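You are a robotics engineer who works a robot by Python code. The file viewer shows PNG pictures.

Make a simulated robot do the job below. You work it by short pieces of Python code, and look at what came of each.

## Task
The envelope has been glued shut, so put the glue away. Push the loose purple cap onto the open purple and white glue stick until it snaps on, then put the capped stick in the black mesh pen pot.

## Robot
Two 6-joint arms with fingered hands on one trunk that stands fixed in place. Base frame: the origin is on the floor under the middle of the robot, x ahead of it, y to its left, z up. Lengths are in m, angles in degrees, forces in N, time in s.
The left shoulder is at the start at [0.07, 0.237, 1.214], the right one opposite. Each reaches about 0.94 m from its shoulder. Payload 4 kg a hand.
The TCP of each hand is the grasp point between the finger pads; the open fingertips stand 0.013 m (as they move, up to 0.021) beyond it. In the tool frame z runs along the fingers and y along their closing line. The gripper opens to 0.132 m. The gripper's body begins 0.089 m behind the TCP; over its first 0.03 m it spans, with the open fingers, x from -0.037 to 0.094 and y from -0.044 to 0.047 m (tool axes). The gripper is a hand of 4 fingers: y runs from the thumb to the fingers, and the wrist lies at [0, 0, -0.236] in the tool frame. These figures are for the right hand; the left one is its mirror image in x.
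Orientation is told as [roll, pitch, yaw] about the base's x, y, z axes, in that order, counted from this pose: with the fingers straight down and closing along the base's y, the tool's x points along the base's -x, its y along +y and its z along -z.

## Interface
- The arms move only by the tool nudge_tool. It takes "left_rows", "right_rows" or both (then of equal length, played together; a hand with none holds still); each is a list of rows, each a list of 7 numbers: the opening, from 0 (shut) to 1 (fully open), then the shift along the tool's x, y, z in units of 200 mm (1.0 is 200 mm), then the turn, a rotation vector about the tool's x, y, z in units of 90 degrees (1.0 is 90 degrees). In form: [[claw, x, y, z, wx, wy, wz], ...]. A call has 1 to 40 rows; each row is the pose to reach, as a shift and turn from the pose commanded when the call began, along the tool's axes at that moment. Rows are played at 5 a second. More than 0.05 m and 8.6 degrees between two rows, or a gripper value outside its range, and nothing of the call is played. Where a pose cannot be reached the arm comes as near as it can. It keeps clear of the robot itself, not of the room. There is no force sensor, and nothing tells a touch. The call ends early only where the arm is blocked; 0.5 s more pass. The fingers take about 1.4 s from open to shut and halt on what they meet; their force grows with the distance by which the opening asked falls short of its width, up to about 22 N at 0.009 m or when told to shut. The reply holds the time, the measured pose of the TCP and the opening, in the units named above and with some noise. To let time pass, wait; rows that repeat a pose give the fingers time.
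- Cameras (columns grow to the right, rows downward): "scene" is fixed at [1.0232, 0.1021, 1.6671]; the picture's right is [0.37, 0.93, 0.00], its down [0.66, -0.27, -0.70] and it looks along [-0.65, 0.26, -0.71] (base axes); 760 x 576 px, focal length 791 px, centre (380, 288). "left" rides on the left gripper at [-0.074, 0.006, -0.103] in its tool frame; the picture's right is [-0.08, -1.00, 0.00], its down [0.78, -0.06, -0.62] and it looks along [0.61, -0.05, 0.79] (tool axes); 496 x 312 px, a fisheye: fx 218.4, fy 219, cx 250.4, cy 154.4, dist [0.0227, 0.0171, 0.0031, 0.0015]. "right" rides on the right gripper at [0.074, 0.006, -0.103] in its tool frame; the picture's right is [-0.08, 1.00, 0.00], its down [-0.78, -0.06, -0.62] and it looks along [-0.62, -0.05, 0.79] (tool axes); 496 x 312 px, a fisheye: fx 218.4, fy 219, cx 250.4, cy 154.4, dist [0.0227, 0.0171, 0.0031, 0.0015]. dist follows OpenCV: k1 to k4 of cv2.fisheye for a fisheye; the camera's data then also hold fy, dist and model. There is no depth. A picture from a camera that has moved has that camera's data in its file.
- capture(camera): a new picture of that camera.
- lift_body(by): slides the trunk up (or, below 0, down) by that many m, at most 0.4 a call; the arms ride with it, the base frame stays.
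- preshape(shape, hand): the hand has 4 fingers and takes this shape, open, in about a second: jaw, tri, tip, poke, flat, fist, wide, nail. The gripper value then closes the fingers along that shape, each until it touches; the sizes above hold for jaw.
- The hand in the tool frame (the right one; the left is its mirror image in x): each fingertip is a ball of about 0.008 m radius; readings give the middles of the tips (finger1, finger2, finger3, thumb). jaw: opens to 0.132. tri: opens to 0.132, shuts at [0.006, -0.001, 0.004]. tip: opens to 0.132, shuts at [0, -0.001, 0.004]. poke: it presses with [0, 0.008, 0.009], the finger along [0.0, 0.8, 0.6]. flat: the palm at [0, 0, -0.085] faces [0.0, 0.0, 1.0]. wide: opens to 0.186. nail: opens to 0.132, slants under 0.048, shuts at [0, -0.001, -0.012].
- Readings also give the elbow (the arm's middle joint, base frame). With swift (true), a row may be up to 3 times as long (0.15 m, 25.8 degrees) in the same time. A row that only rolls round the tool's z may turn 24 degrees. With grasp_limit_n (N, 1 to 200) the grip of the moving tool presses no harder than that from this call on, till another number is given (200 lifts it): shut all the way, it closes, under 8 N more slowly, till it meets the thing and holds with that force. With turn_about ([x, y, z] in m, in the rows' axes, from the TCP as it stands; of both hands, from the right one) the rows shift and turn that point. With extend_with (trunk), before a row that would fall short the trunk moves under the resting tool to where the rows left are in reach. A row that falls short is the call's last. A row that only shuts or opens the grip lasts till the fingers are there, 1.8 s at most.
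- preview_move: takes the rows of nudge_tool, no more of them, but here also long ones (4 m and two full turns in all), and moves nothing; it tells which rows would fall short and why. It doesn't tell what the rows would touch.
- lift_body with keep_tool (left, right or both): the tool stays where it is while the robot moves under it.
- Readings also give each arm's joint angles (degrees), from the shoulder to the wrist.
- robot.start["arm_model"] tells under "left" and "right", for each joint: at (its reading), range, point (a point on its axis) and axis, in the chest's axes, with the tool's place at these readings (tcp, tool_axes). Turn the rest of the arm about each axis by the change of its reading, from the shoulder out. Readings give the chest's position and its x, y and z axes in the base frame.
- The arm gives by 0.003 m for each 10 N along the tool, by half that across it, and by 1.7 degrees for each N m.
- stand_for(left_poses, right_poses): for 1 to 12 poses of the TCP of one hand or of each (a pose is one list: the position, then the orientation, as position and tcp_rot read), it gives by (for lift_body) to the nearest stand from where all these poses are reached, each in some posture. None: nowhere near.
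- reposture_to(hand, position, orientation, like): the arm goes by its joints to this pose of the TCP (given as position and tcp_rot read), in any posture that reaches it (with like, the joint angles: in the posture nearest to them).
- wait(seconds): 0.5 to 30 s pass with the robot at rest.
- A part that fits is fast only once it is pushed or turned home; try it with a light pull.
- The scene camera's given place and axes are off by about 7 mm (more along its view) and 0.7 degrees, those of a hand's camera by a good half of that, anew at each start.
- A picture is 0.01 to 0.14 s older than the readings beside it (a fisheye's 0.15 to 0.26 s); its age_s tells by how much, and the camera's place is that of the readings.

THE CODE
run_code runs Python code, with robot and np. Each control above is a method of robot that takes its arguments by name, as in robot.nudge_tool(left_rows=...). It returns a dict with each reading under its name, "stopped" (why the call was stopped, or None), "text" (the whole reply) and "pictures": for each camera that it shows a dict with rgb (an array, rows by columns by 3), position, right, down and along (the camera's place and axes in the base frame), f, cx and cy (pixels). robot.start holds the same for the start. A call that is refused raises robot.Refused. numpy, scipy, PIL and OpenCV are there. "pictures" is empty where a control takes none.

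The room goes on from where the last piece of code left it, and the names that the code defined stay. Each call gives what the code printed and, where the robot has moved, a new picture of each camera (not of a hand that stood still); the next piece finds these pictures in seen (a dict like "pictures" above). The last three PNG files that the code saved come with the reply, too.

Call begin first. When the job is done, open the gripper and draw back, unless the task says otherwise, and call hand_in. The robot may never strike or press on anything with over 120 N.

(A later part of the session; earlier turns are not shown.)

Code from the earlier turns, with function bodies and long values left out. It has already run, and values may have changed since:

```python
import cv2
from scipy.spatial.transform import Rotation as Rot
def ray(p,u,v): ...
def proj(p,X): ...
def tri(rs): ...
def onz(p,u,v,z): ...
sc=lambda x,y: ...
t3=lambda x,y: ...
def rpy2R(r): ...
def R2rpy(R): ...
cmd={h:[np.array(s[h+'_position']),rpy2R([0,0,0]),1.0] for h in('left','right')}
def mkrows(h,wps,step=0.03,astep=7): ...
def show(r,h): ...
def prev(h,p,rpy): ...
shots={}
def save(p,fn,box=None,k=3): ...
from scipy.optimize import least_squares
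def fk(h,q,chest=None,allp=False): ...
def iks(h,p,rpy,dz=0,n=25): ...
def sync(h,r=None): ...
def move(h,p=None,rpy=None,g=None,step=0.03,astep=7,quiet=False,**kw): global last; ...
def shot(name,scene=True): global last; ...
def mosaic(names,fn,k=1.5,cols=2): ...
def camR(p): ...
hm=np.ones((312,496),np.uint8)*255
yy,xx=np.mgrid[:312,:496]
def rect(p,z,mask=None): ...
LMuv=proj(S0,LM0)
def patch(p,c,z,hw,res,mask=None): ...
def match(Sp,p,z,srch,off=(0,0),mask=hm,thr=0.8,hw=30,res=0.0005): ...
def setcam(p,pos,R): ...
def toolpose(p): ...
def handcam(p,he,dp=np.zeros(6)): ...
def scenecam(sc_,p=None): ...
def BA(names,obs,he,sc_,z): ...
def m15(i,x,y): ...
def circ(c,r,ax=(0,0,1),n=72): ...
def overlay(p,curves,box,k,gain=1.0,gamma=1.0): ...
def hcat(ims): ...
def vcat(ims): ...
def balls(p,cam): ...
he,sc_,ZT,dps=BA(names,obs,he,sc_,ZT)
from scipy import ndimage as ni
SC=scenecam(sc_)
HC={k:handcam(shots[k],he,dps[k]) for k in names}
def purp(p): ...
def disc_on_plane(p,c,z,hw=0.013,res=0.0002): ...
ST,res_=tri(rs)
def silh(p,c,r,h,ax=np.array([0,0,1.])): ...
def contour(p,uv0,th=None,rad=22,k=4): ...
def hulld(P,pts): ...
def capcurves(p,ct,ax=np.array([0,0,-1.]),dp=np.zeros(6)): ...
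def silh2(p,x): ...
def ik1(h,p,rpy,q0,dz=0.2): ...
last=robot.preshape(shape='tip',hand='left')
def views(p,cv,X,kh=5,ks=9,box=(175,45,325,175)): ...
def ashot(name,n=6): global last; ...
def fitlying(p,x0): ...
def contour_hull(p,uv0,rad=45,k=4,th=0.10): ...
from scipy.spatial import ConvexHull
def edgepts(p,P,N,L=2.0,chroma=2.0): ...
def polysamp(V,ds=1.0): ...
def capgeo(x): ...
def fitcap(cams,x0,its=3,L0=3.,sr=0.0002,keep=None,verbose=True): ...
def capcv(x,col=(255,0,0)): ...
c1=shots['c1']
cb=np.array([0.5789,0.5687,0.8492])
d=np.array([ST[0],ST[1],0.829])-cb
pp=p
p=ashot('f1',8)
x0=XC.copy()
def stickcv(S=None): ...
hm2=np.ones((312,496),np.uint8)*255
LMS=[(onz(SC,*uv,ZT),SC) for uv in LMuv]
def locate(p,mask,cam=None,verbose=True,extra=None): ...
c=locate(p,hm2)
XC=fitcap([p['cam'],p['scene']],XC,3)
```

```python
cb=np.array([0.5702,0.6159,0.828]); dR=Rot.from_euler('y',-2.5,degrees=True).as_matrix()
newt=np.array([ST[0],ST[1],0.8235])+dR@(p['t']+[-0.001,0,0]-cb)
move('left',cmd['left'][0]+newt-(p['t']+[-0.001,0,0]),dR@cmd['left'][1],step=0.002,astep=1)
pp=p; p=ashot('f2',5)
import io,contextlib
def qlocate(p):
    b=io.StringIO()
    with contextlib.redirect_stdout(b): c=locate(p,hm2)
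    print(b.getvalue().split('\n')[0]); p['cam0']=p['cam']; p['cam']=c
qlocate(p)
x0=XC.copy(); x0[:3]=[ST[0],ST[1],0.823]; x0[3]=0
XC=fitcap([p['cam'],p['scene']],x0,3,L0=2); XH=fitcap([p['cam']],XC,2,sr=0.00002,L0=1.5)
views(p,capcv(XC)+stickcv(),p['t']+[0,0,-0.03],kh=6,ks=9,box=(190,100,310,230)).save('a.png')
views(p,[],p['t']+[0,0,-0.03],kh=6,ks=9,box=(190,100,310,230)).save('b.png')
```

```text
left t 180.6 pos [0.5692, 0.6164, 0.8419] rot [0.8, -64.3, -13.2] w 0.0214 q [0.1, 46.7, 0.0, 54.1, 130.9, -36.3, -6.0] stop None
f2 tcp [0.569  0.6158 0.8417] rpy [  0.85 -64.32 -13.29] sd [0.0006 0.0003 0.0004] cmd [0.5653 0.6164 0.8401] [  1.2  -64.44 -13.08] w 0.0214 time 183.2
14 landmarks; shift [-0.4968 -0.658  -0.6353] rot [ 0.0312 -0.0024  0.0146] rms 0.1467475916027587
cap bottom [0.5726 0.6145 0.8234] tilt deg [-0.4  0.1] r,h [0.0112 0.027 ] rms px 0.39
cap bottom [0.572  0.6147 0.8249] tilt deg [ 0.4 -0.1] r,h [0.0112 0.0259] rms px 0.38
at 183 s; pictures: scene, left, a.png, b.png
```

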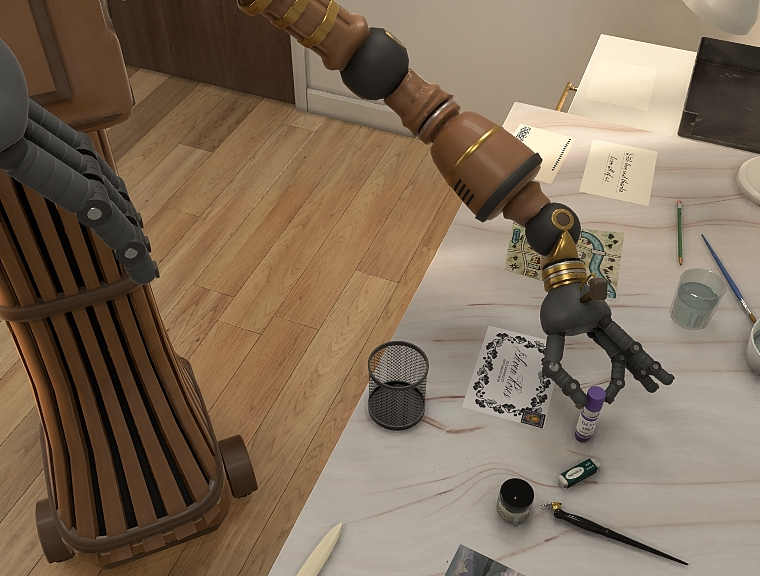

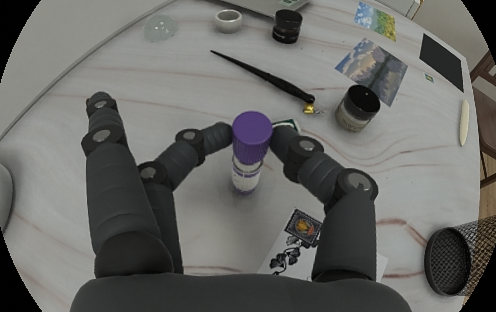

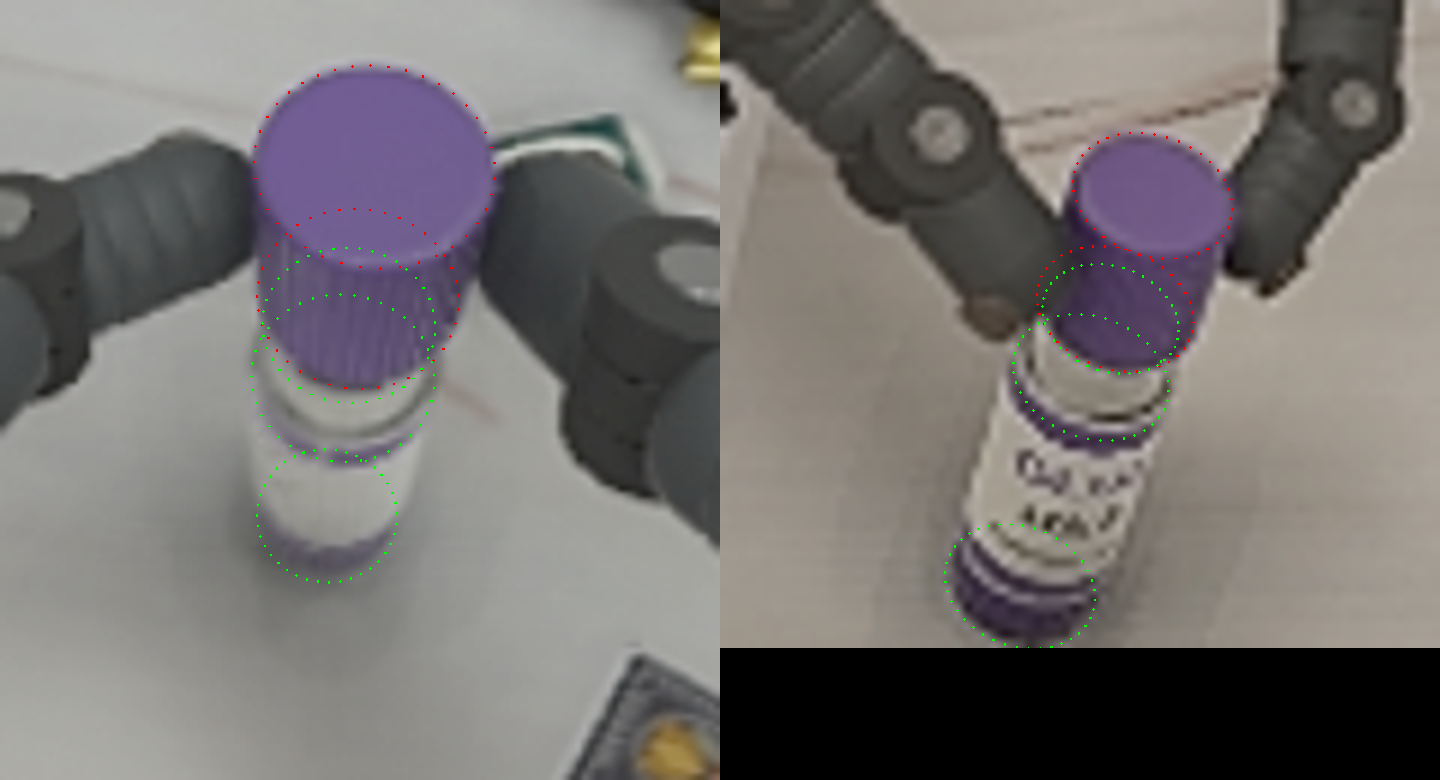

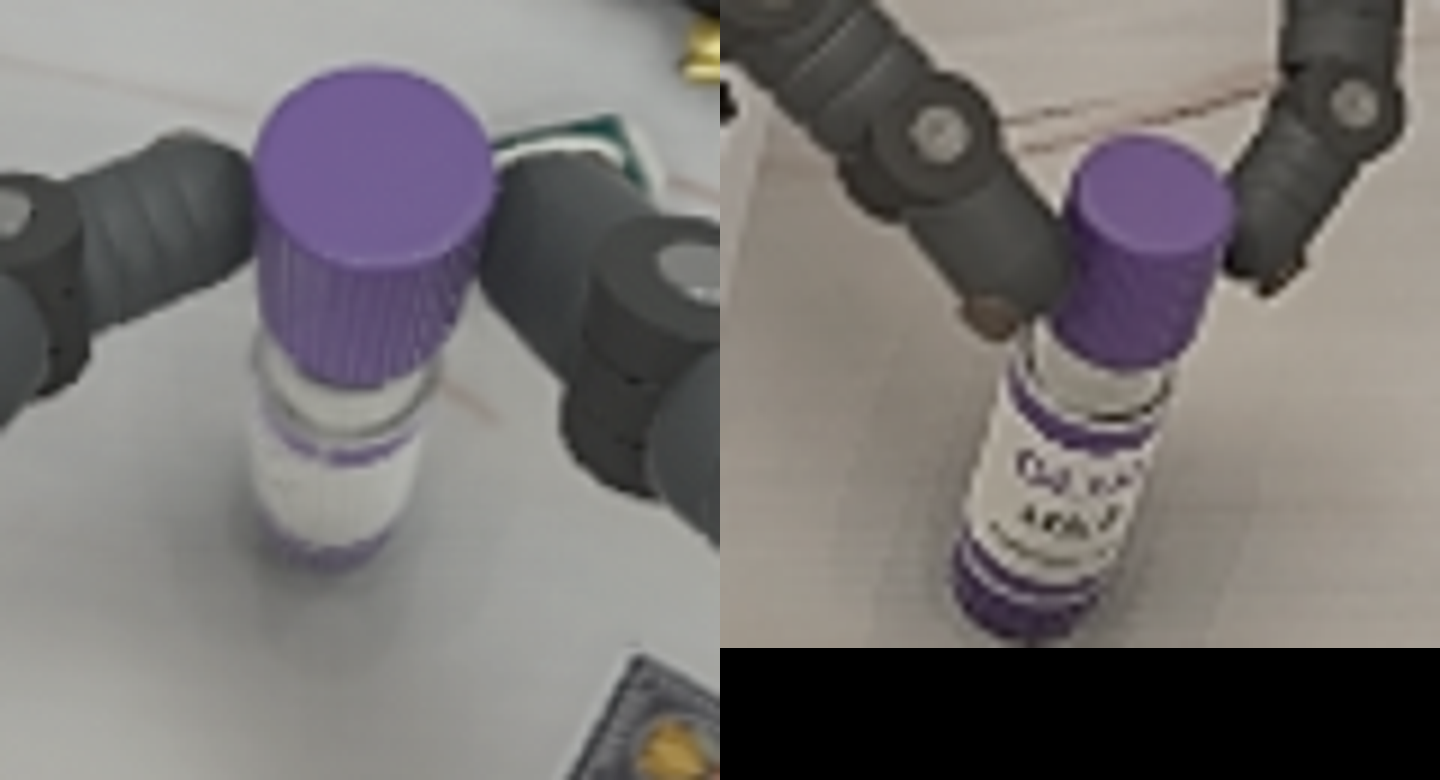

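```python
def step(name,d,n=4,fit=True):
    global p,XC,XH
    move('left',cmd['left'][0]+np.array(d),step=0.001,quiet=True)
    p=ashot(name,n); qlocate(p)
    x0=XC.copy(); x0[:3]+=d
    XC=fitcap([p['cam'],p['scene']],x0,3,L0=2); XH=fitcap([p['cam']],XC,2,sr=0.00002,L0=1.5)
    print('offset from stick mm',((XC[:2]-ST[:2])*1000).round(2),((XH[:2]-ST[:2])*1000).round(2),'tips',last['left_fingertips'][1],last['left_fingertips'][3])
    X=np.r_[ST[:2],0.805]
    vcat([views(p,capcv(XC)+stickcv(),X,kh=6,ks=9,box=(190,100,310,208)),views(p,[],X,kh=6,ks=9,box=(190,100,310,208))]).save('a.png')
step('f3',[-0.0008,0.0009,-0.002])
```

```text
f3 tcp [0.5674 0.6196 0.8391] rpy [  0.76 -64.31 -13.22] sd [0.0009 0.001  0.0004] cmd [0.5645 0.6173 0.8381] [  1.2  -64.44 -13.08] w 0.0214 time 186.2
15 landmarks; shift [-0.3053 -1.7668 -0.0804] rot [ 0.0024 -0.0161  0.0514] rms 0.13893268029912134
cap bottom [0.5718 0.6169 0.8216] tilt deg [-1.2  0.6] r,h [0.0112 0.0266] rms px 0.39
cap bottom [0.5707 0.6172 0.824 ] tilt deg [0.4 0.1] r,h [0.0112 0.0247] rms px 0.29
offset from stick mm [0.19 1.4 ] [-0.87  1.67] tips [-0.0002, 0.0187, 0.0049] [-0.0003, -0.0185, 0.0035]
at 186 s; pictures: scene, left, a.png
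```

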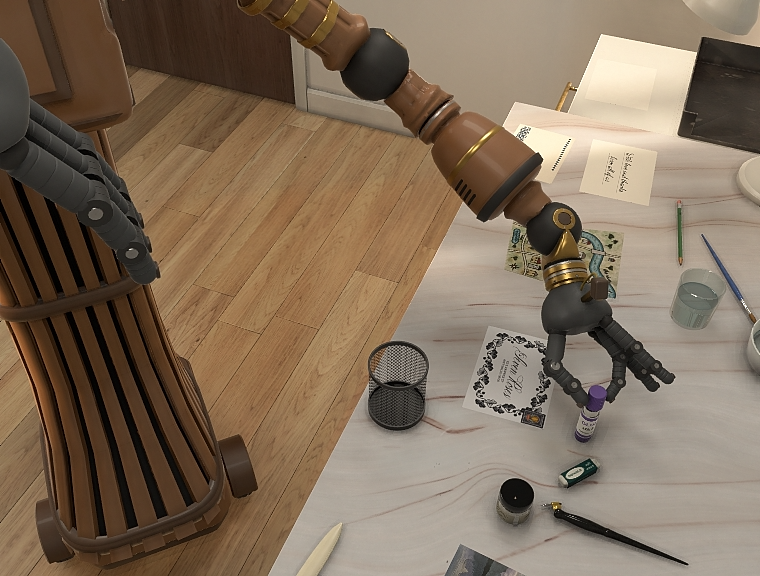

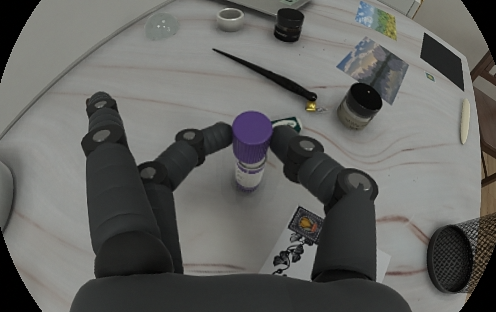

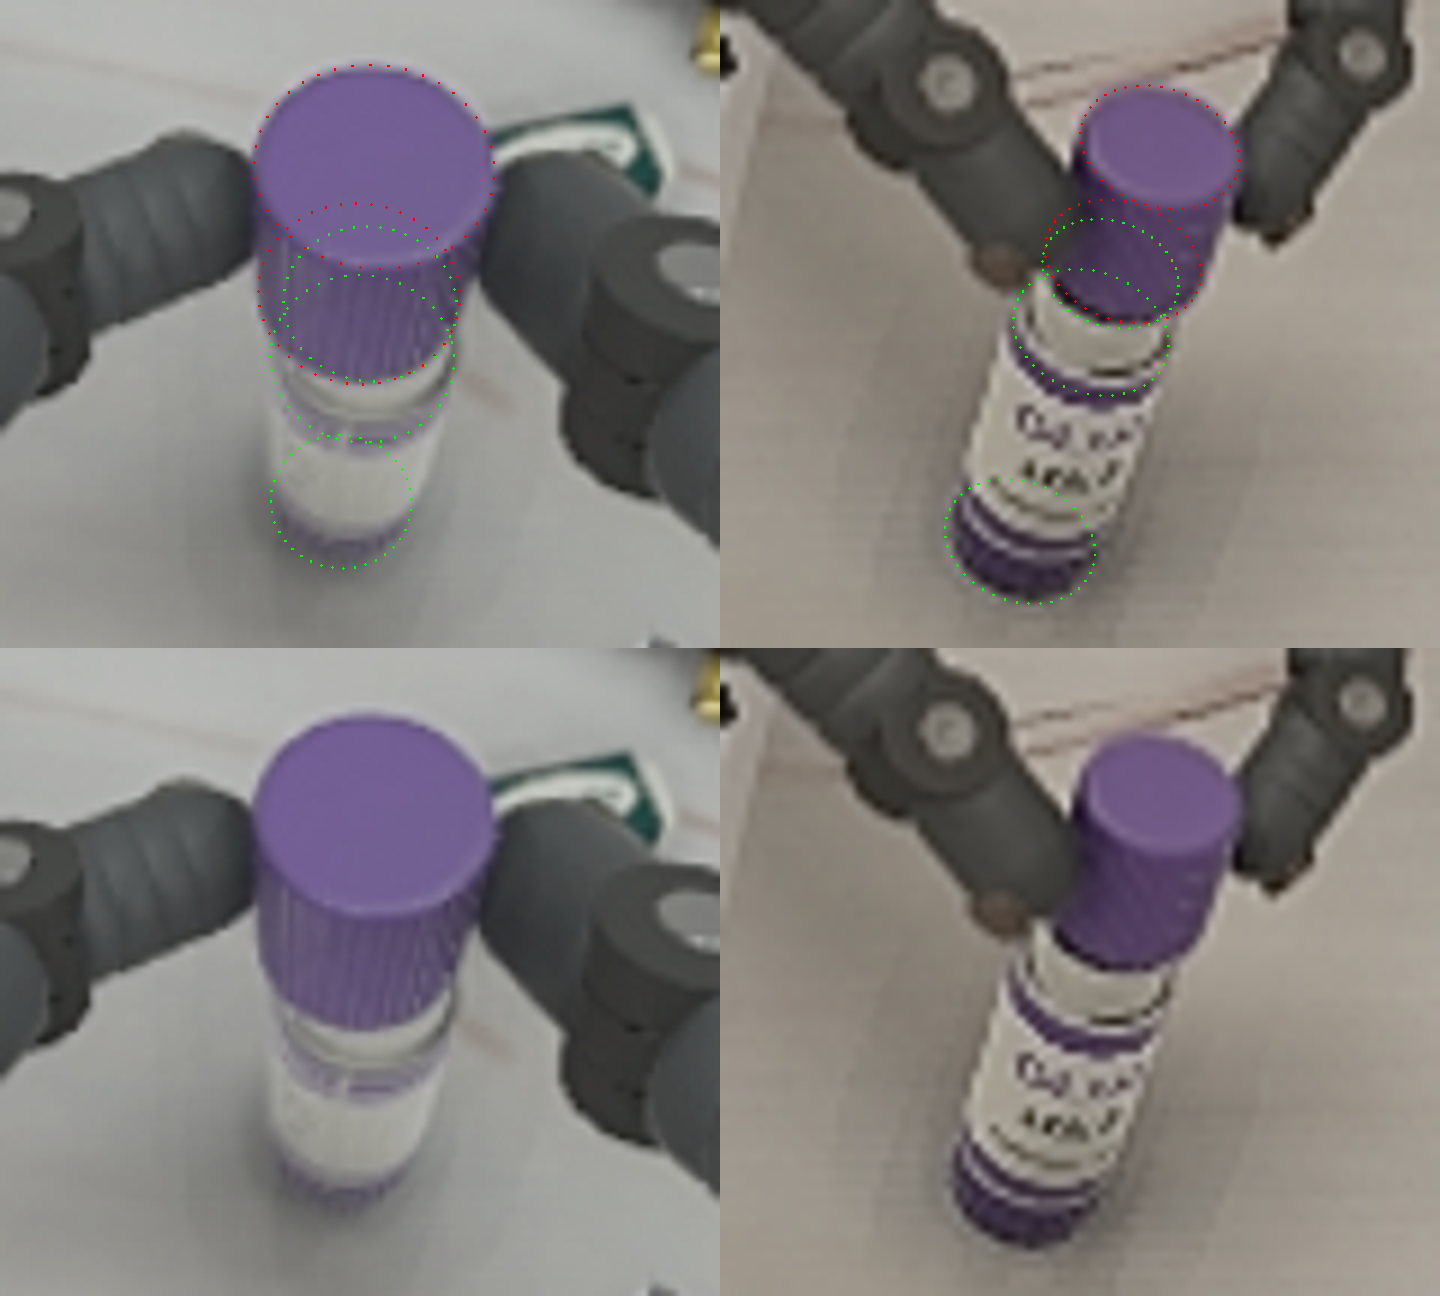

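```python
ref=p
def track(n,dt=0.5):
    global last
    out=[]
    for i in range(n):
        last=robot.wait(seconds=dt); q=robot.capture(camera='left')['pictures']['left']
        c=dict(ref['cam']); c['rgb']=q['rgb']
        b=io.StringIO()
        with contextlib.redirect_stdout(b): c2=locate(None,hm2,cam=c)
        pt=lambda cc:cc['position']+camR(cc)@(camR(ref['cam']).T@(XC[:3]-ref['cam']['position']))
        d=(pt(c2)-XC[:3])*1000; out.append(d)
        print(last['time'],d.round(2),'read',((np.array(last['left_position'])-ref['t'])*1000).round(1),((toolpose(q)[0]-ref['t'])*1000).round(1),'chest',last['chest position'])
    return np.array(out)
o=track(16)
```

```text
186.7 [-0.32 -1.09 -0.  ] read [ 0.3 -2.2  1.6] [ 1.2 -2.9  0.5] chest [-0.0013, -0.0005, 1.3431]
187.2 [ 0.15  0.78 -0.37] read [-0.8  0.   0. ] [ 0.5 -1.2  0.1] chest [0.0012, -0.0004, 1.344]
187.7 [ 0.13  0.25 -0.34] read [ 0.7 -1.4  0.5] [ 0.8 -0.3  0.1] chest [0.0013, -0.0001, 1.3459]
188.2 [ 0.18  0.03 -0.32] read [ 0.7 -1.4  0.6] [ 0.7 -0.3  0.1] chest [0.0012, -0.0001, 1.3459]
188.8 [ 0.14  0.05 -0.32] read [ 0.7 -1.4  0.6] [ 0.8 -0.3  0.1] chest [0.0012, -0.0001, 1.3459]
189.3 [ 0.05  0.49 -0.73] read [-1.8  0.1  1.4] [-0.5 -0.2  0.8] chest [-0.0008, 0.0005, 1.345]
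189.8 [-0.18 -0.61 -0.32] read [ 1.2 -1.9  0.6] [ 2.1 -1.1 -0.1] chest [0.0012, 0.0002, 1.3443]
190.3 [-0.4  -0.57  0.07] read [ 0.9 -0.5  0.2] [-0.3 -1.8  1.2] chest [0.0016, 0.0016, 1.3428]
190.8 [-0.21 -0.22 -0.2 ] read [ 1.  -0.6 -0.1] [-0.2 -1.9  0.8] chest [0.0013, 0.0016, 1.3428]
191.3 [-0.27 -0.18 -0.32] read [ 0.8 -0.6 -0.2] [-0.3 -1.9  0.8] chest [0.0012, 0.0015, 1.3428]
191.8 [-0.31 -0.15 -0.4 ] read [ 0.9 -0.7 -0.2] [-0.2 -1.9  0.7] chest [0.0013, 0.0015, 1.3428]
192.3 [ 0.71 -1.27 -1.08] read [ 0.6 -0.3  0.9] [ 0.1 -3.2 -0.1] chest [-0.0008, -0.0001, 1.3443]
192.8 [ 0.41 -0.3  -0.78] read [-0.2 -0.6 -0.2] [ 1.8 -0.7  0.6] chest [0.0004, -0.0003, 1.344]
193.3 [ 0.02  0.16 -0.31] read [-0.2 -0.2 -0.3] [ 1.8 -0.3  0.4] chest [0.0009, -0.0002, 1.344]
193.8 [-0.25  0.06 -0.38] read [-0.2 -0.2 -0.3] [ 1.8 -0.3  0.4] chest [0.0008, -0.0002, 1.344]
194.4 [-0.19  0.   -0.29] read [-0.2 -0.3 -0.3] [ 1.8 -0.4  0.5] chest [0.0007, -0.0003, 1.344]
at 194 s; pictures: scene
```

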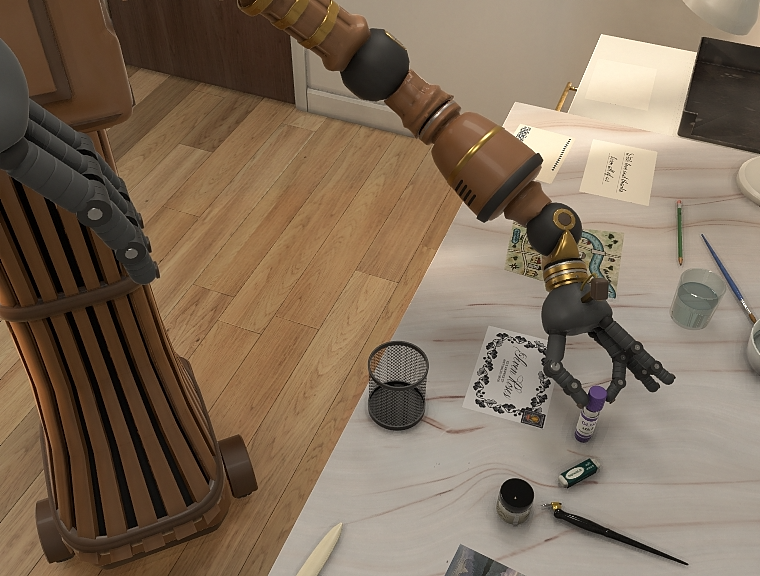

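```python
capc_cam=camR(ref['cam']).T@(np.array([0.5715,0.6170,0.8225])-ref['cam']['position'])   # cap rim centre in camera axes
curcam=ref['cam']
def where(guess=np.zeros(3)):
    global curcam
    q=robot.capture(camera='left')['pictures']['left']
    c=dict(curcam); c['rgb']=q['rgb']; c['position']=c['position']+guess
    with contextlib.redirect_stdout(io.StringIO()): c2=locate(None,hm2,cam=c)
    curcam=setcam(c2,c2['position'],camR(c2))
    X=c2['position']+camR(c2)@capc_cam
    return (X-[ST[0],ST[1],0.8188])*1000
def nud(d):
    move('left',cmd['left'][0]+np.array(d)/1000,step=0.0015,quiet=True); return where(np.array(d)/1000)
print(where().round(2))
print(nud([0.1,-1.2,0]).round(2))
o=[]
for i in range(8):
    last=robot.wait(seconds=0.5); o.append(where()); print(last['time'],o[-1].round(2))
print(np.mean(o,0))
```

```text
[-0.27  1.56  3.43]
[ 2.65 -1.75  2.85]
196.2 [ 1.7  -1.47  3.05]
196.8 [ 1.65 -1.24  2.69]
197.3 [ 1.71 -1.42  2.48]
197.8 [ 1.72 -1.42  2.37]
198.3 [ 2.82 -2.34  1.57]
198.8 [ 2.37 -2.26  1.91]
199.3 [ 1.89 -1.68  2.17]
199.8 [ 1.88 -1.62  2.26]
[ 1.9686 -1.6798  2.3121]
at 200 s; pictures: scene
```

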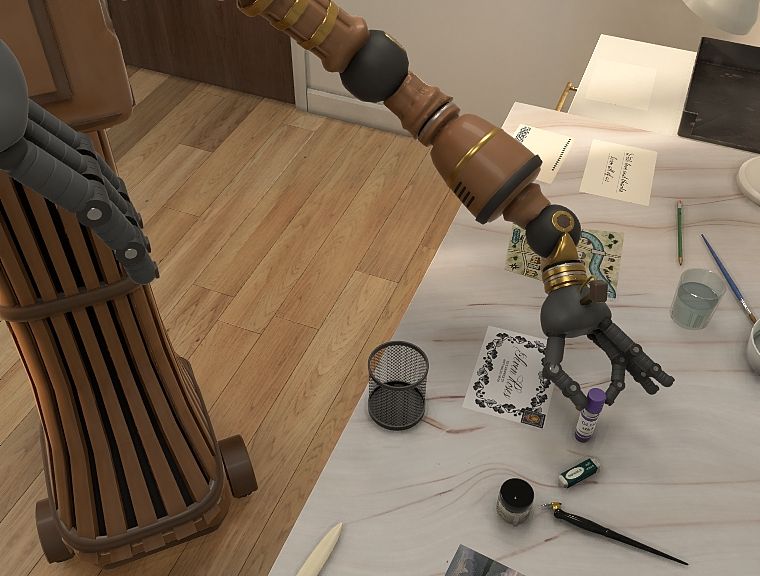

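```python
def settle(n=3):
    global last
    o=[]
    for i in range(n):
        last=robot.wait(seconds=0.5); o.append(where())
    return np.mean(o,0)
cur=np.mean(o,0)
for d in ([0,0,3],[0,0,0],[0,0,0],[-1,0,0],[-1,0,0],[0,1,0],[0,1,0],[0,-0.5,0],[0,-0.5,0],[0,0,-1],[0,0,-1]):
    a1=nud(d); new=settle(4); print(d,'imm',(a1-cur).round(2),'moved',(new-cur).round(2),'now',new.round(2),last['left_joint angles']); cur=new
```

```text
[0, 0, 3] imm [-2.96  0.59  2.87] moved [-2.38 -0.86  3.25] now [-0.41 -2.54  5.56] [-0.6, 46.9, 0.0, 55.0, 131.1, -35.8, -5.7]
[0, 0, 0] imm [ 0.27 -0.21  0.77] moved [-0.31 -0.01  0.22] now [-0.73 -2.55  5.78] [-0.5, 46.9, 0.0, 54.8, 131.1, -35.9, -5.8]
[0, 0, 0] imm [ 0.22  0.4  -0.08] moved [-0.21  0.29  0.01] now [-0.94 -2.26  5.79] [-0.6, 47.0, 0.0, 54.9, 131.2, -35.9, -5.7]
[-1, 0, 0] imm [-0.08 -0.22  0.04] moved [-0.93  1.1   0.44] now [-1.87 -1.16  6.24] [-0.7, 47.1, 0.0, 54.9, 131.5, -35.9, -5.9]
[-1, 0, 0] imm [-3.2   1.06  1.27] moved [-0.28 -0.7   0.42] now [-2.15 -1.87  6.66] [-1.0, 47.2, 0.0, 55.2, 131.8, -35.8, -6.0]
[0, 1, 0] imm [-0.99  1.24 -0.29] moved [-0.24  0.75 -0.15] now [-2.39 -1.12  6.51] [-0.5, 47.0, 0.0, 54.8, 131.3, -36.1, -5.9]
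[0, 1, 0] imm [-0.55  1.81 -0.37] moved [-0.62  1.64 -0.54] now [-3.01  0.52  5.97] [-0.8, 47.1, 0.0, 54.7, 131.8, -36.1, -6.2]
[0, -0.5, 0] imm [0.2  0.12 0.13] moved [ 0.55 -0.19  0.43] now [-2.47  0.33  6.4 ] [-0.7, 47.1, 0.0, 54.7, 131.6, -36.1, -6.1]
[0, -0.5, 0] imm [ 0.6  -1.19 -0.61] moved [ 0.17 -0.74 -0.84] now [-2.3  -0.4   5.56] [-0.7, 47.1, 0.0, 54.5, 131.9, -36.2, -6.3]
[0, 0, -1] imm [-0.71 -0.38 -0.59] moved [-0.55 -0.06 -1.42] now [-2.85 -0.46  4.14] [-0.3, 46.8, 0.0, 54.3, 131.4, -36.3, -6.3]
[0, 0, -1] imm [-0.47 -0.29 -0.65] moved [-0.04 -0.19 -1.05] now [-2.9  -0.65  3.08] [-0.4, 46.8, 0.0, 53.9, 131.9, -36.4, -6.8]
at 231 s; pictures: scene, left
```

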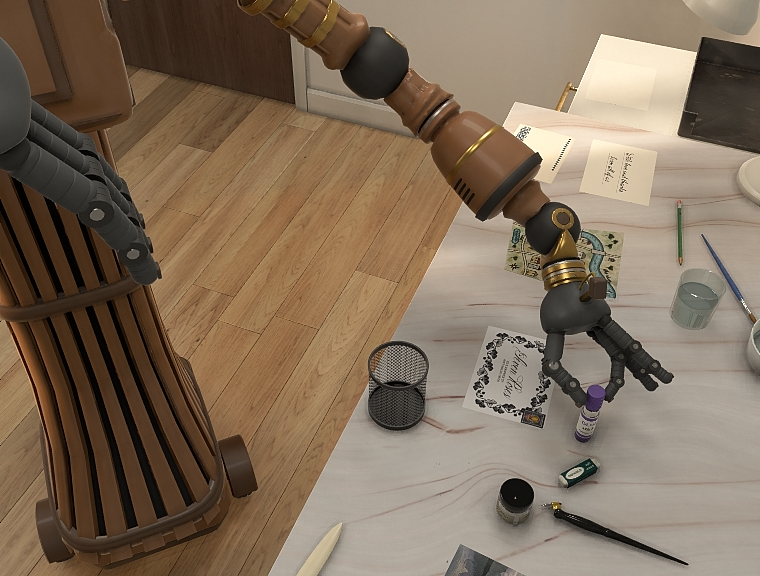

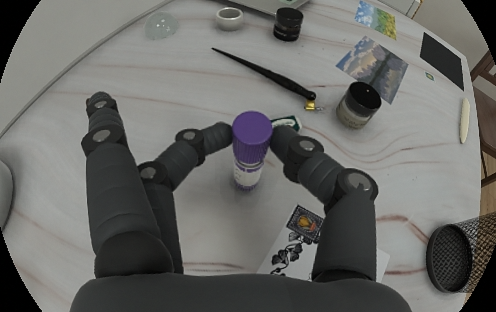

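```python
def where(guess=np.zeros(3)):
    global curcam
    q=robot.capture(camera='left')['pictures']['left']
    c=handcam(q,he); Rm=Rot.from_matrix([camR(c),camR(curcam)]).mean().as_matrix()
    Xg=curcam['position']+camR(curcam)@capc_cam+guess
    Xg=0.7*Xg+0.3*(c['position']+camR(c)@capc_cam+[-0.0004,-0.0005,-0.0003])
    c=setcam(c,Xg-Rm@capc_cam,Rm)
    with contextlib.redirect_stdout(io.StringIO()): c2=locate(None,hm2,cam=c)
    curcam=c2
    return (c2['position']+camR(c2)@capc_cam-[ST[0],ST[1],0.8188])*1000
cur=settle(3); print(cur.round(2))
for i in range(8):
    e=-cur[:2]
    if np.abs(e).max()<0.45: break
    d=np.r_[np.clip(0.6*e,-1,1),0]; nud(d); cur=settle(3); print(d.round(2),cur.round(2))
p=ashot('f4',4); qlocate(p)
x0=XC.copy(); x0[:3]=[ST[0],ST[1],0.822]
XC=fitcap([p['cam'],p['scene']],x0,3,L0=2); XH=fitcap([p['cam']],XC,2,sr=0.00002,L0=1.5)
print('offset from stick mm',((XC[:2]-ST[:2])*1000).round(2),((XH[:2]-ST[:2])*1000).round(2),where().round(2))
X=np.r_[ST[:2],0.805]
def both(p,cv): vcat([views(p,cv,X,kh=6,ks=9,box=(190,100,310,208)),views(p,[],X,kh=6,ks=9,box=(190,100,310,208))]).save('a.png')
both(p,capcv(XC)+stickcv())
```

```text
[-2.29 -0.41  3.89]
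[1.   0.25 0.  ] [-1.4   0.36  4.28]
[ 0.84 -0.21  0.  ] [-0.99 -0.09  4.17]
[0.59 0.05 0.  ] [ 0.19 -0.24  3.93]
f4 tcp [0.5675 0.6183 0.8386] rpy [  0.84 -64.34 -13.26] sd [0.0013 0.0006 0.0006] cmd [0.565  0.6172 0.8391] [  1.2  -64.44 -13.08] w 0.0214 time 240.4
14 landmarks; shift [-0.133  -1.453   0.1576] rot [-0.0345  0.0041  0.021 ] rms 0.09397833673948702
cap bottom [0.572  0.6159 0.8214] tilt deg [-0.9  0.4] r,h [0.0112 0.0262] rms px 0.35
cap bottom [0.571  0.6162 0.8236] tilt deg [0.4 0.1] r,h [0.0112 0.0248] rms px 0.29
offset from stick mm [0.42 0.41] [-0.59  0.67] [0.01 0.3  3.65]
at 240 s; pictures: scene, a.png
```

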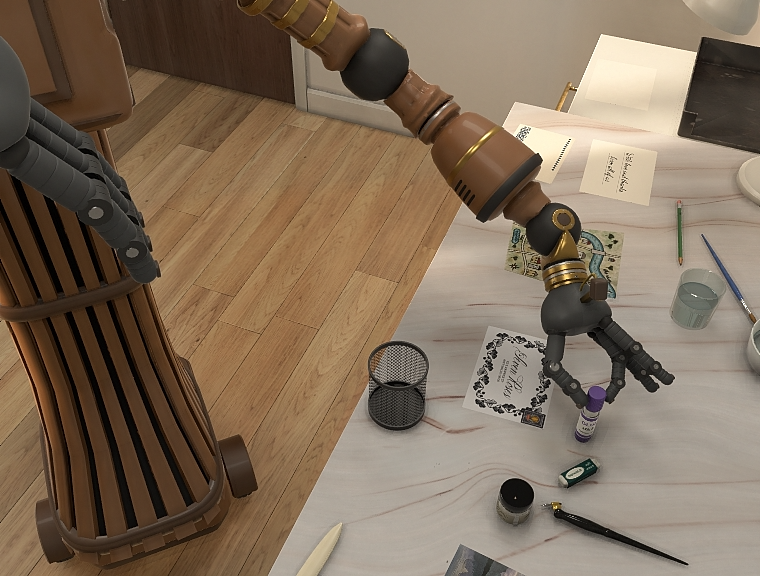

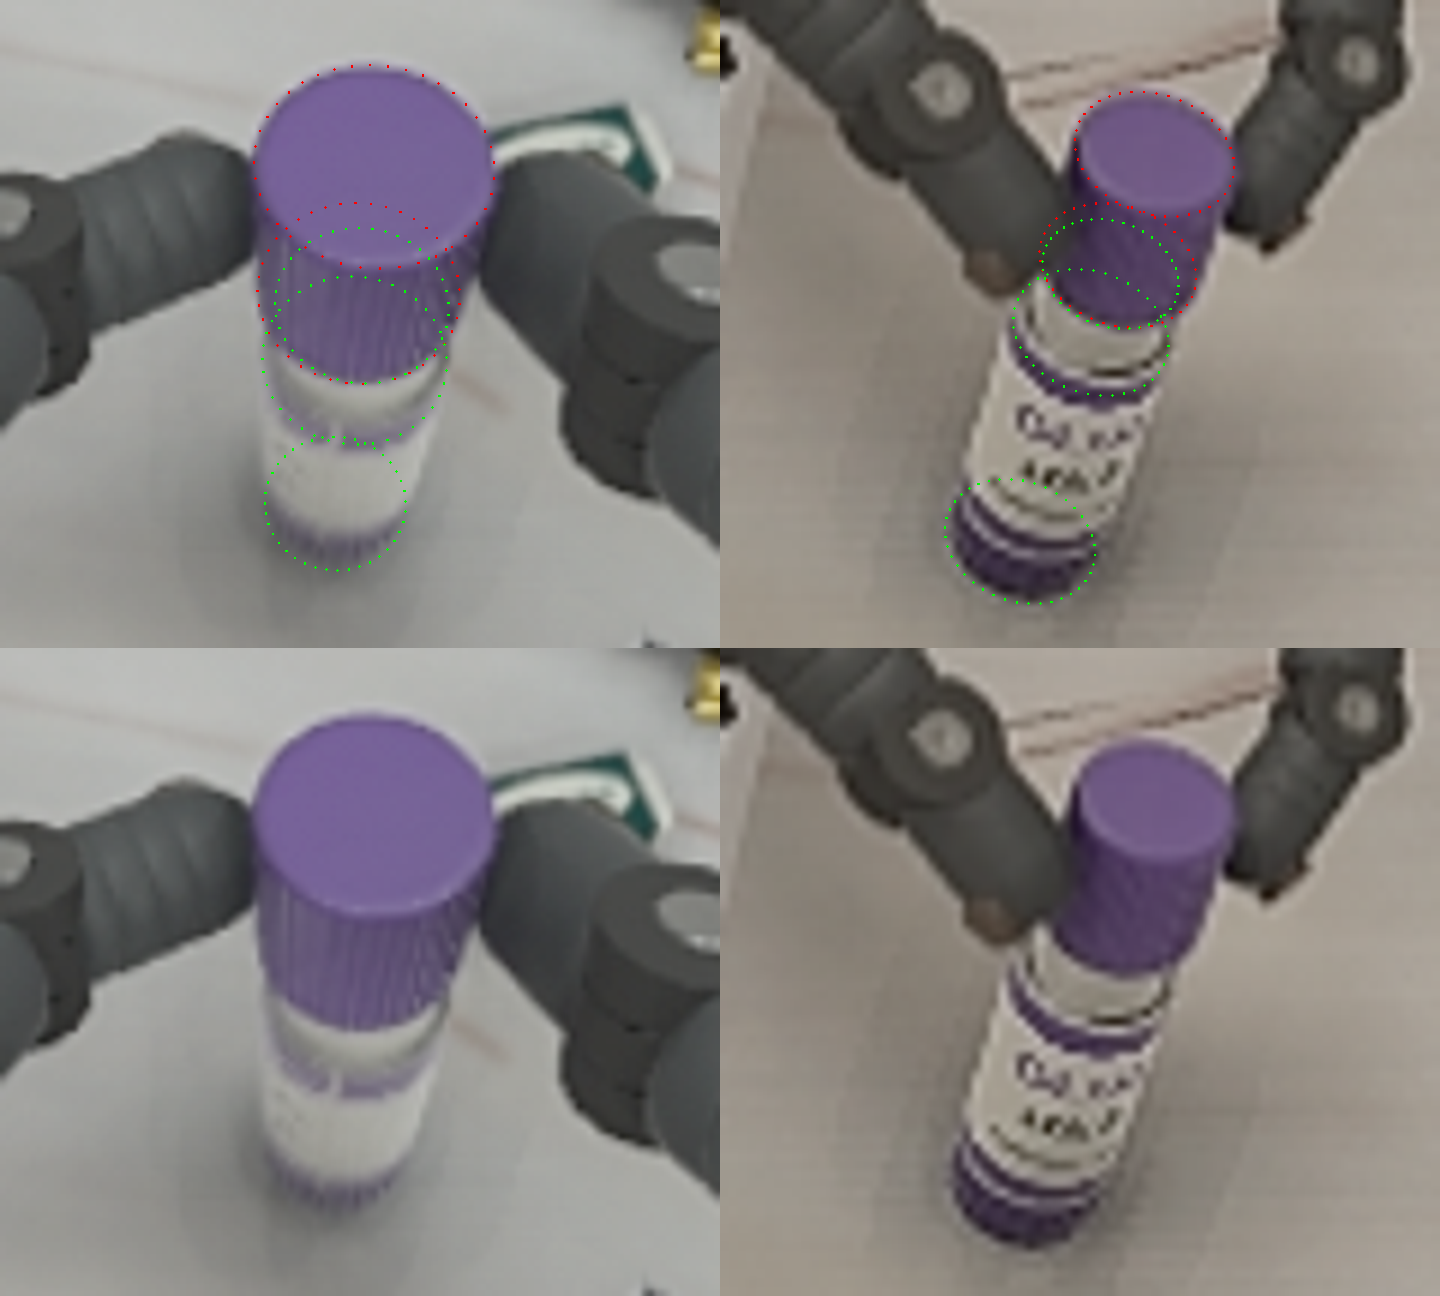

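```python
cur=where()
for i in range(14):
    if cur[2]<-1.6: break
    e=np.array([0,-0.1])-cur[:2]
    dz=-1.0 if (np.hypot(*e)<0.7 or cur[2]>2.6 or cur[2]<-0.3) else 0
    d=np.r_[np.clip(0.4*e,-.6,.6),dz]; nud(d); cur=settle(1); print(d.round(2),cur.round(2),last['left_grip_width'])
p=ashot('f5',2); qlocate(p)
x0=XC.copy(); x0[:3]=[ST[0],ST[1],0.8188+cur[2]/1000-0.001]
XC=fitcap([p['cam'],p['scene']],x0,3,L0=2); XH=fitcap([p['cam']],XC,2,sr=0.00002,L0=1.5)
both(p,capcv(XC)+stickcv())
```

```text
[ 0.04 -0.16 -1.  ] [0.   0.85 1.97] 0.0214
[-0.   -0.38  0.  ] [-0.1  -0.25  2.58] 0.0214
[ 0.04  0.06 -1.  ] [ 0.2  -0.41  1.84] 0.0214
[-0.08  0.13 -1.  ] [-0.28 -0.38  0.86] 0.0214
[ 0.11  0.11 -1.  ] [-0.63  0.1  -0.36] 0.0214
[ 0.25 -0.08 -1.  ] [-0.77  0.07 -0.67] 0.0214
[ 0.31 -0.07 -1.  ] [ 0.08 -0.45 -1.9 ] 0.0214
f5 tcp [0.5671 0.6177 0.8334] rpy [  0.83 -64.36 -13.19] sd [0.0015 0.0016 0.0008] cmd [0.5657 0.6168 0.8331] [  1.2  -64.44 -13.08] w 0.0214 time 250.0
15 landmarks; shift [-1.1283 -1.2083 -0.0148] rot [-0.0039 -0.0028  0.0563] rms 0.2082031710195687
cap bottom [0.5718 0.6159 0.8174] tilt deg [-8.4  0.7] r,h [0.0115 0.024 ] rms px 0.54
cap bottom [0.5736 0.615  0.8126] tilt deg [-13.1   3.3] r,h [0.0112 0.0319] rms px 0.65
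at 250 s; pictures: scene, left, a.png
```

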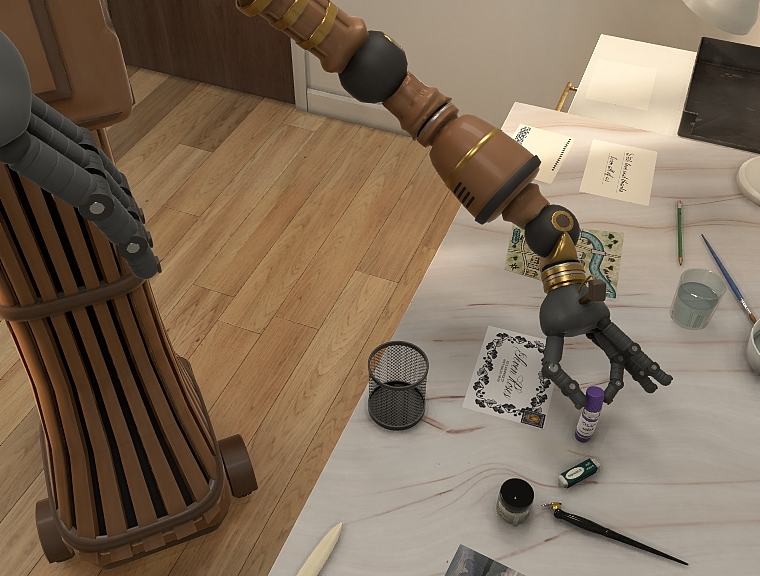

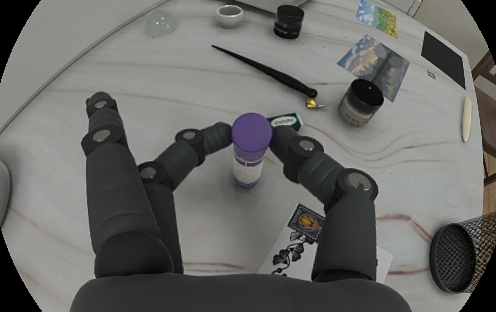

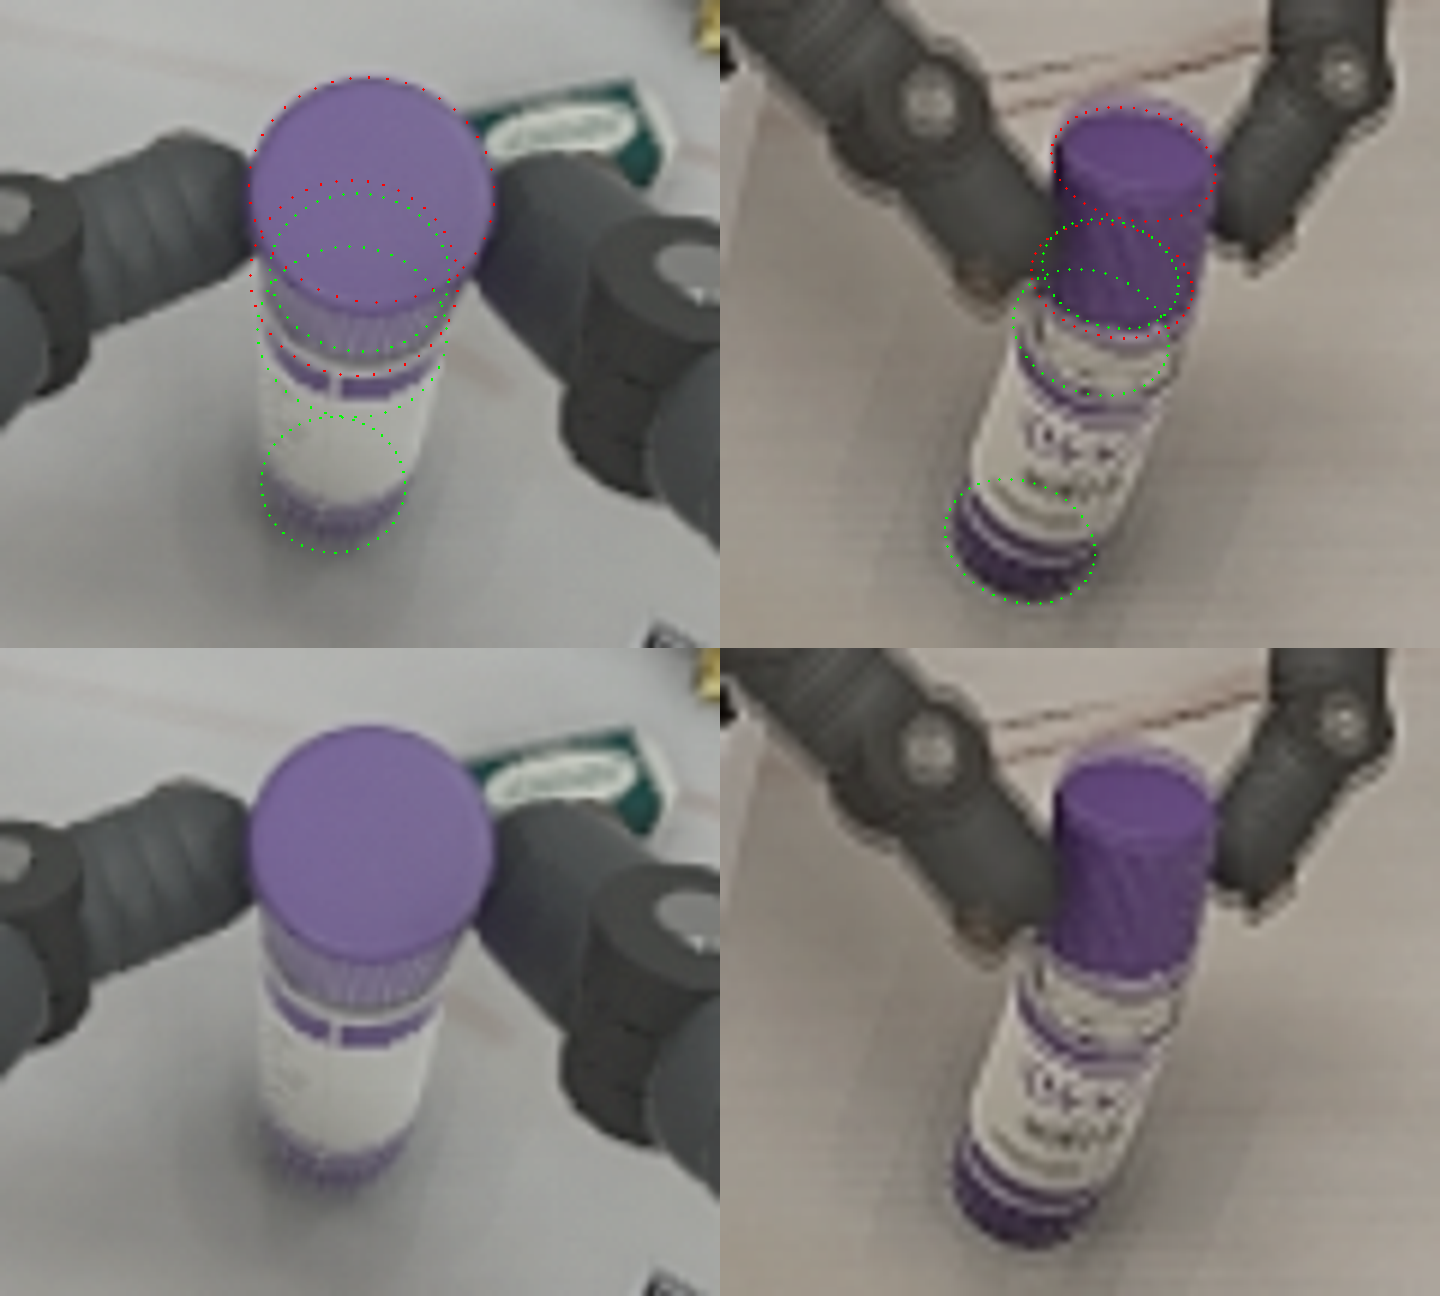

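```python
p=ashot('f6',1); qlocate(p); print(where().round(2))
both(p,stickcv())
save(p['scene'],'b.png',(565,378,620,450),14)
```

```text
f6 tcp [0.5691 0.6171 0.8337] rpy [  0.62 -64.3  -13.1 ] sd [0.0004 0.0006 0.0003] cmd [0.5657 0.6168 0.8331] [  1.2  -64.44 -13.08] w 0.0214 time 251.0
15 landmarks; shift [-1.1966 -0.6482 -0.2552] rot [ 0.021  -0.0285  0.0025] rms 0.1891133737591853
[ 0.41 -0.13 -1.98]
at 251 s; pictures: scene, a.png, b.png
```

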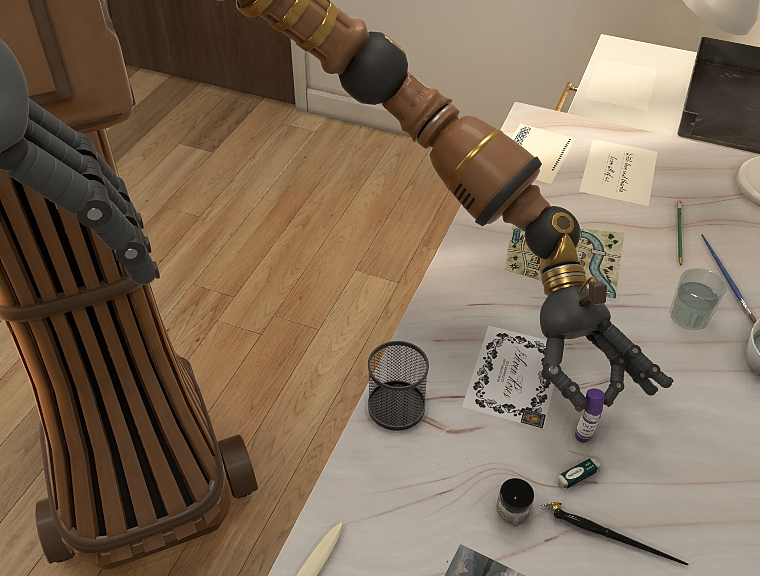

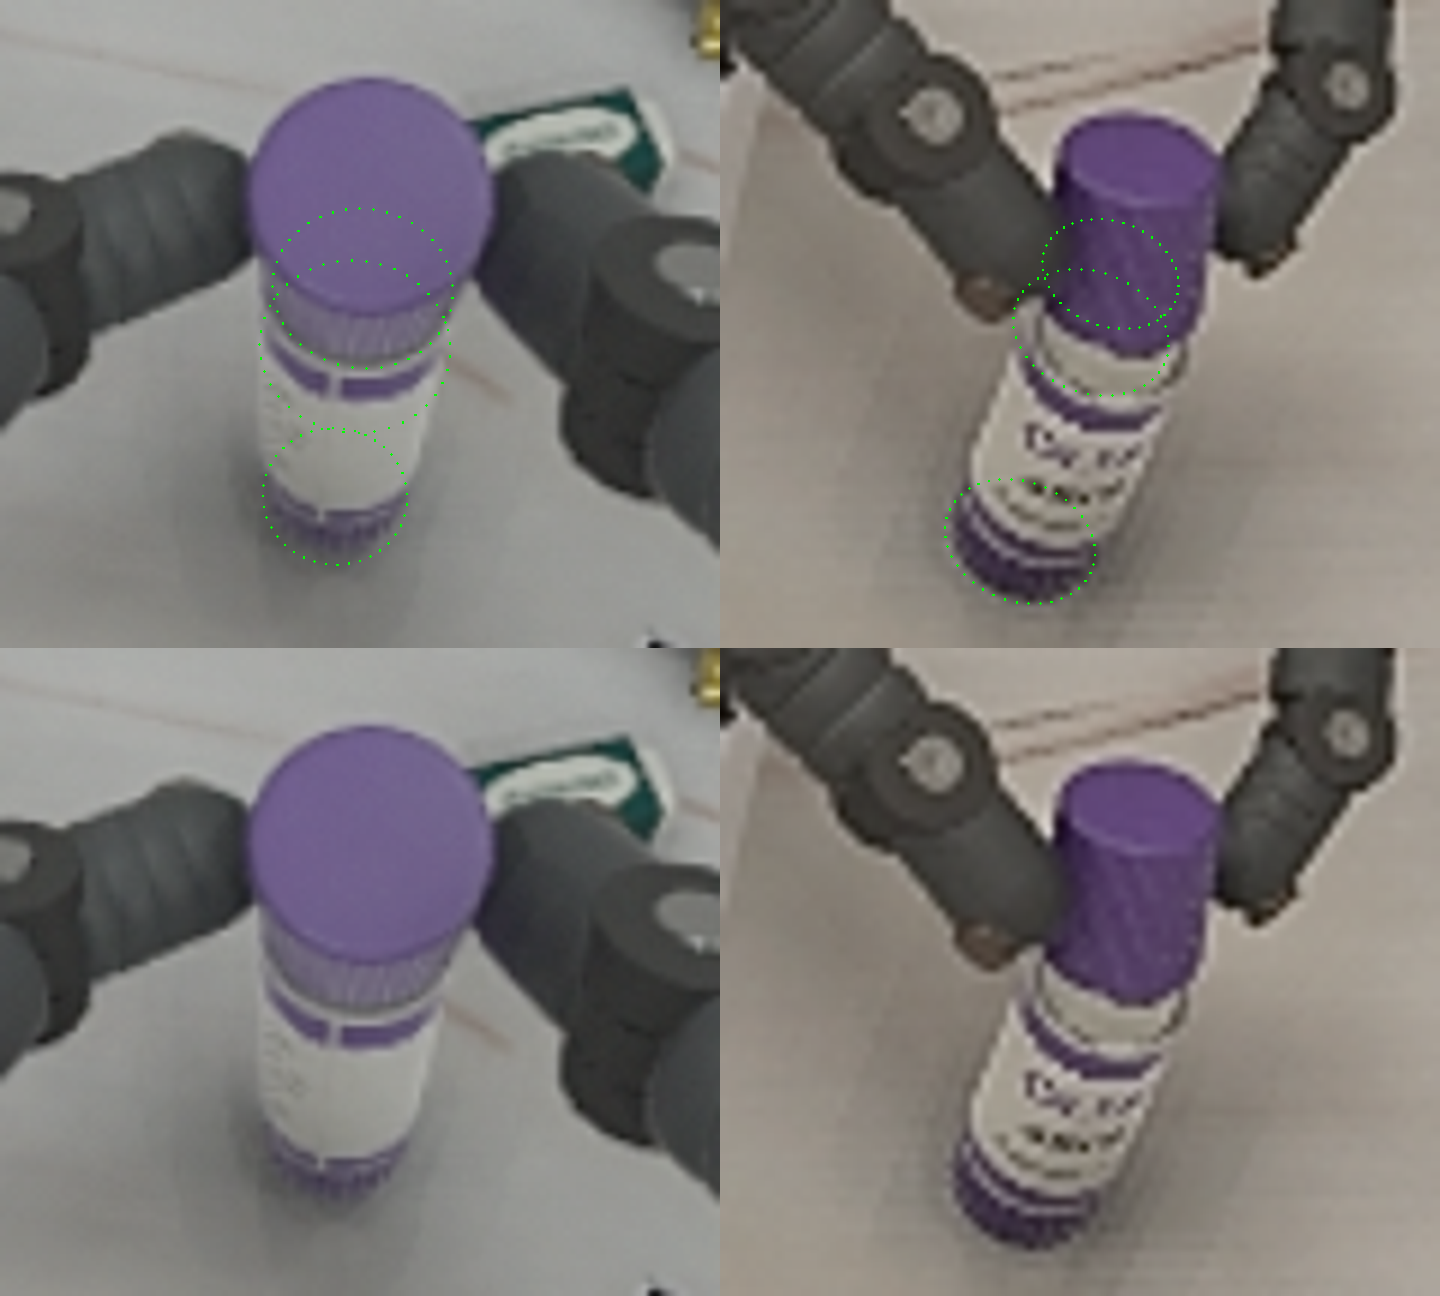

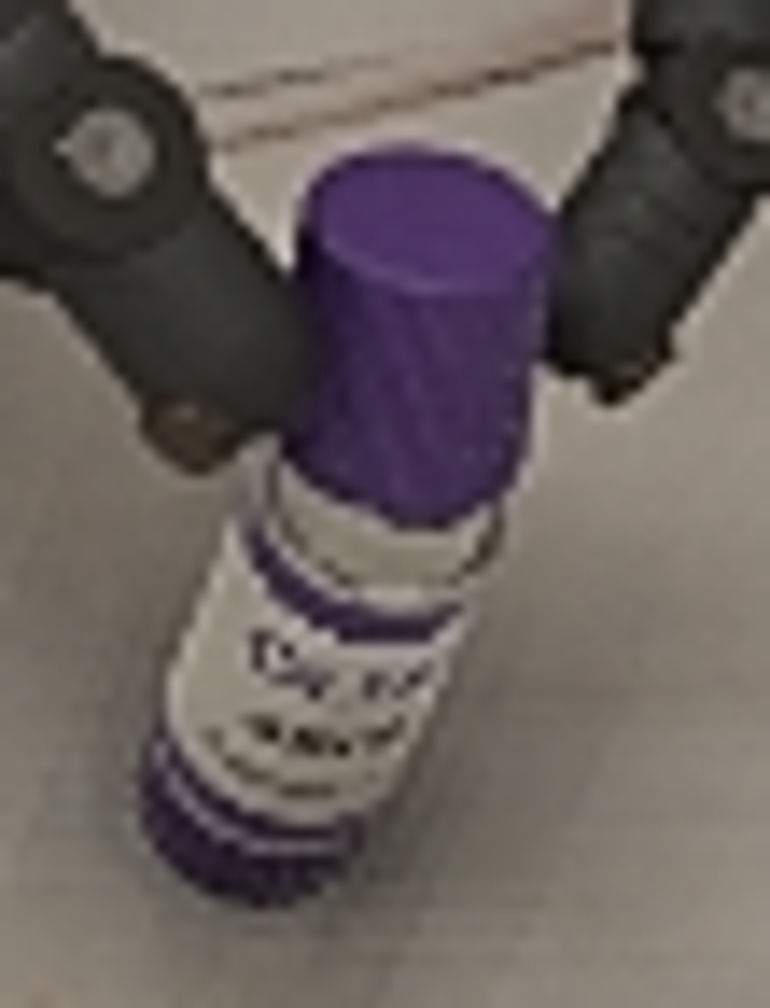

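```python
x0=np.array([0.575,0.615,0.817,-0.28,0.05,0.0112,0.0255])
XT=fitcap([p['cam'],p['scene']],x0,4,L0=2.5,sr=0.0001)
def tilted(tx,ty):
    a=np.array([tx,ty,1.]);a/=np.linalg.norm(a); b=np.array([ST[0],ST[1],0.75+0.0113*np.hypot(tx,ty)])
    return [(circ(b+a*z,r,a,n=40),(0,255,0)) for z,r in((0.069,0.0098),(0.0545,0.0113),(0.0,0.0113))]
both(p,capcv(XT)+tilted(0.075,-0.012))
```

```text
cap bottom [0.5751 0.6152 0.8165] tilt deg [-13.6   3.6] r,h [0.0114 0.027 ] rms px 0.54
at 251 s; pictures: a.png
```

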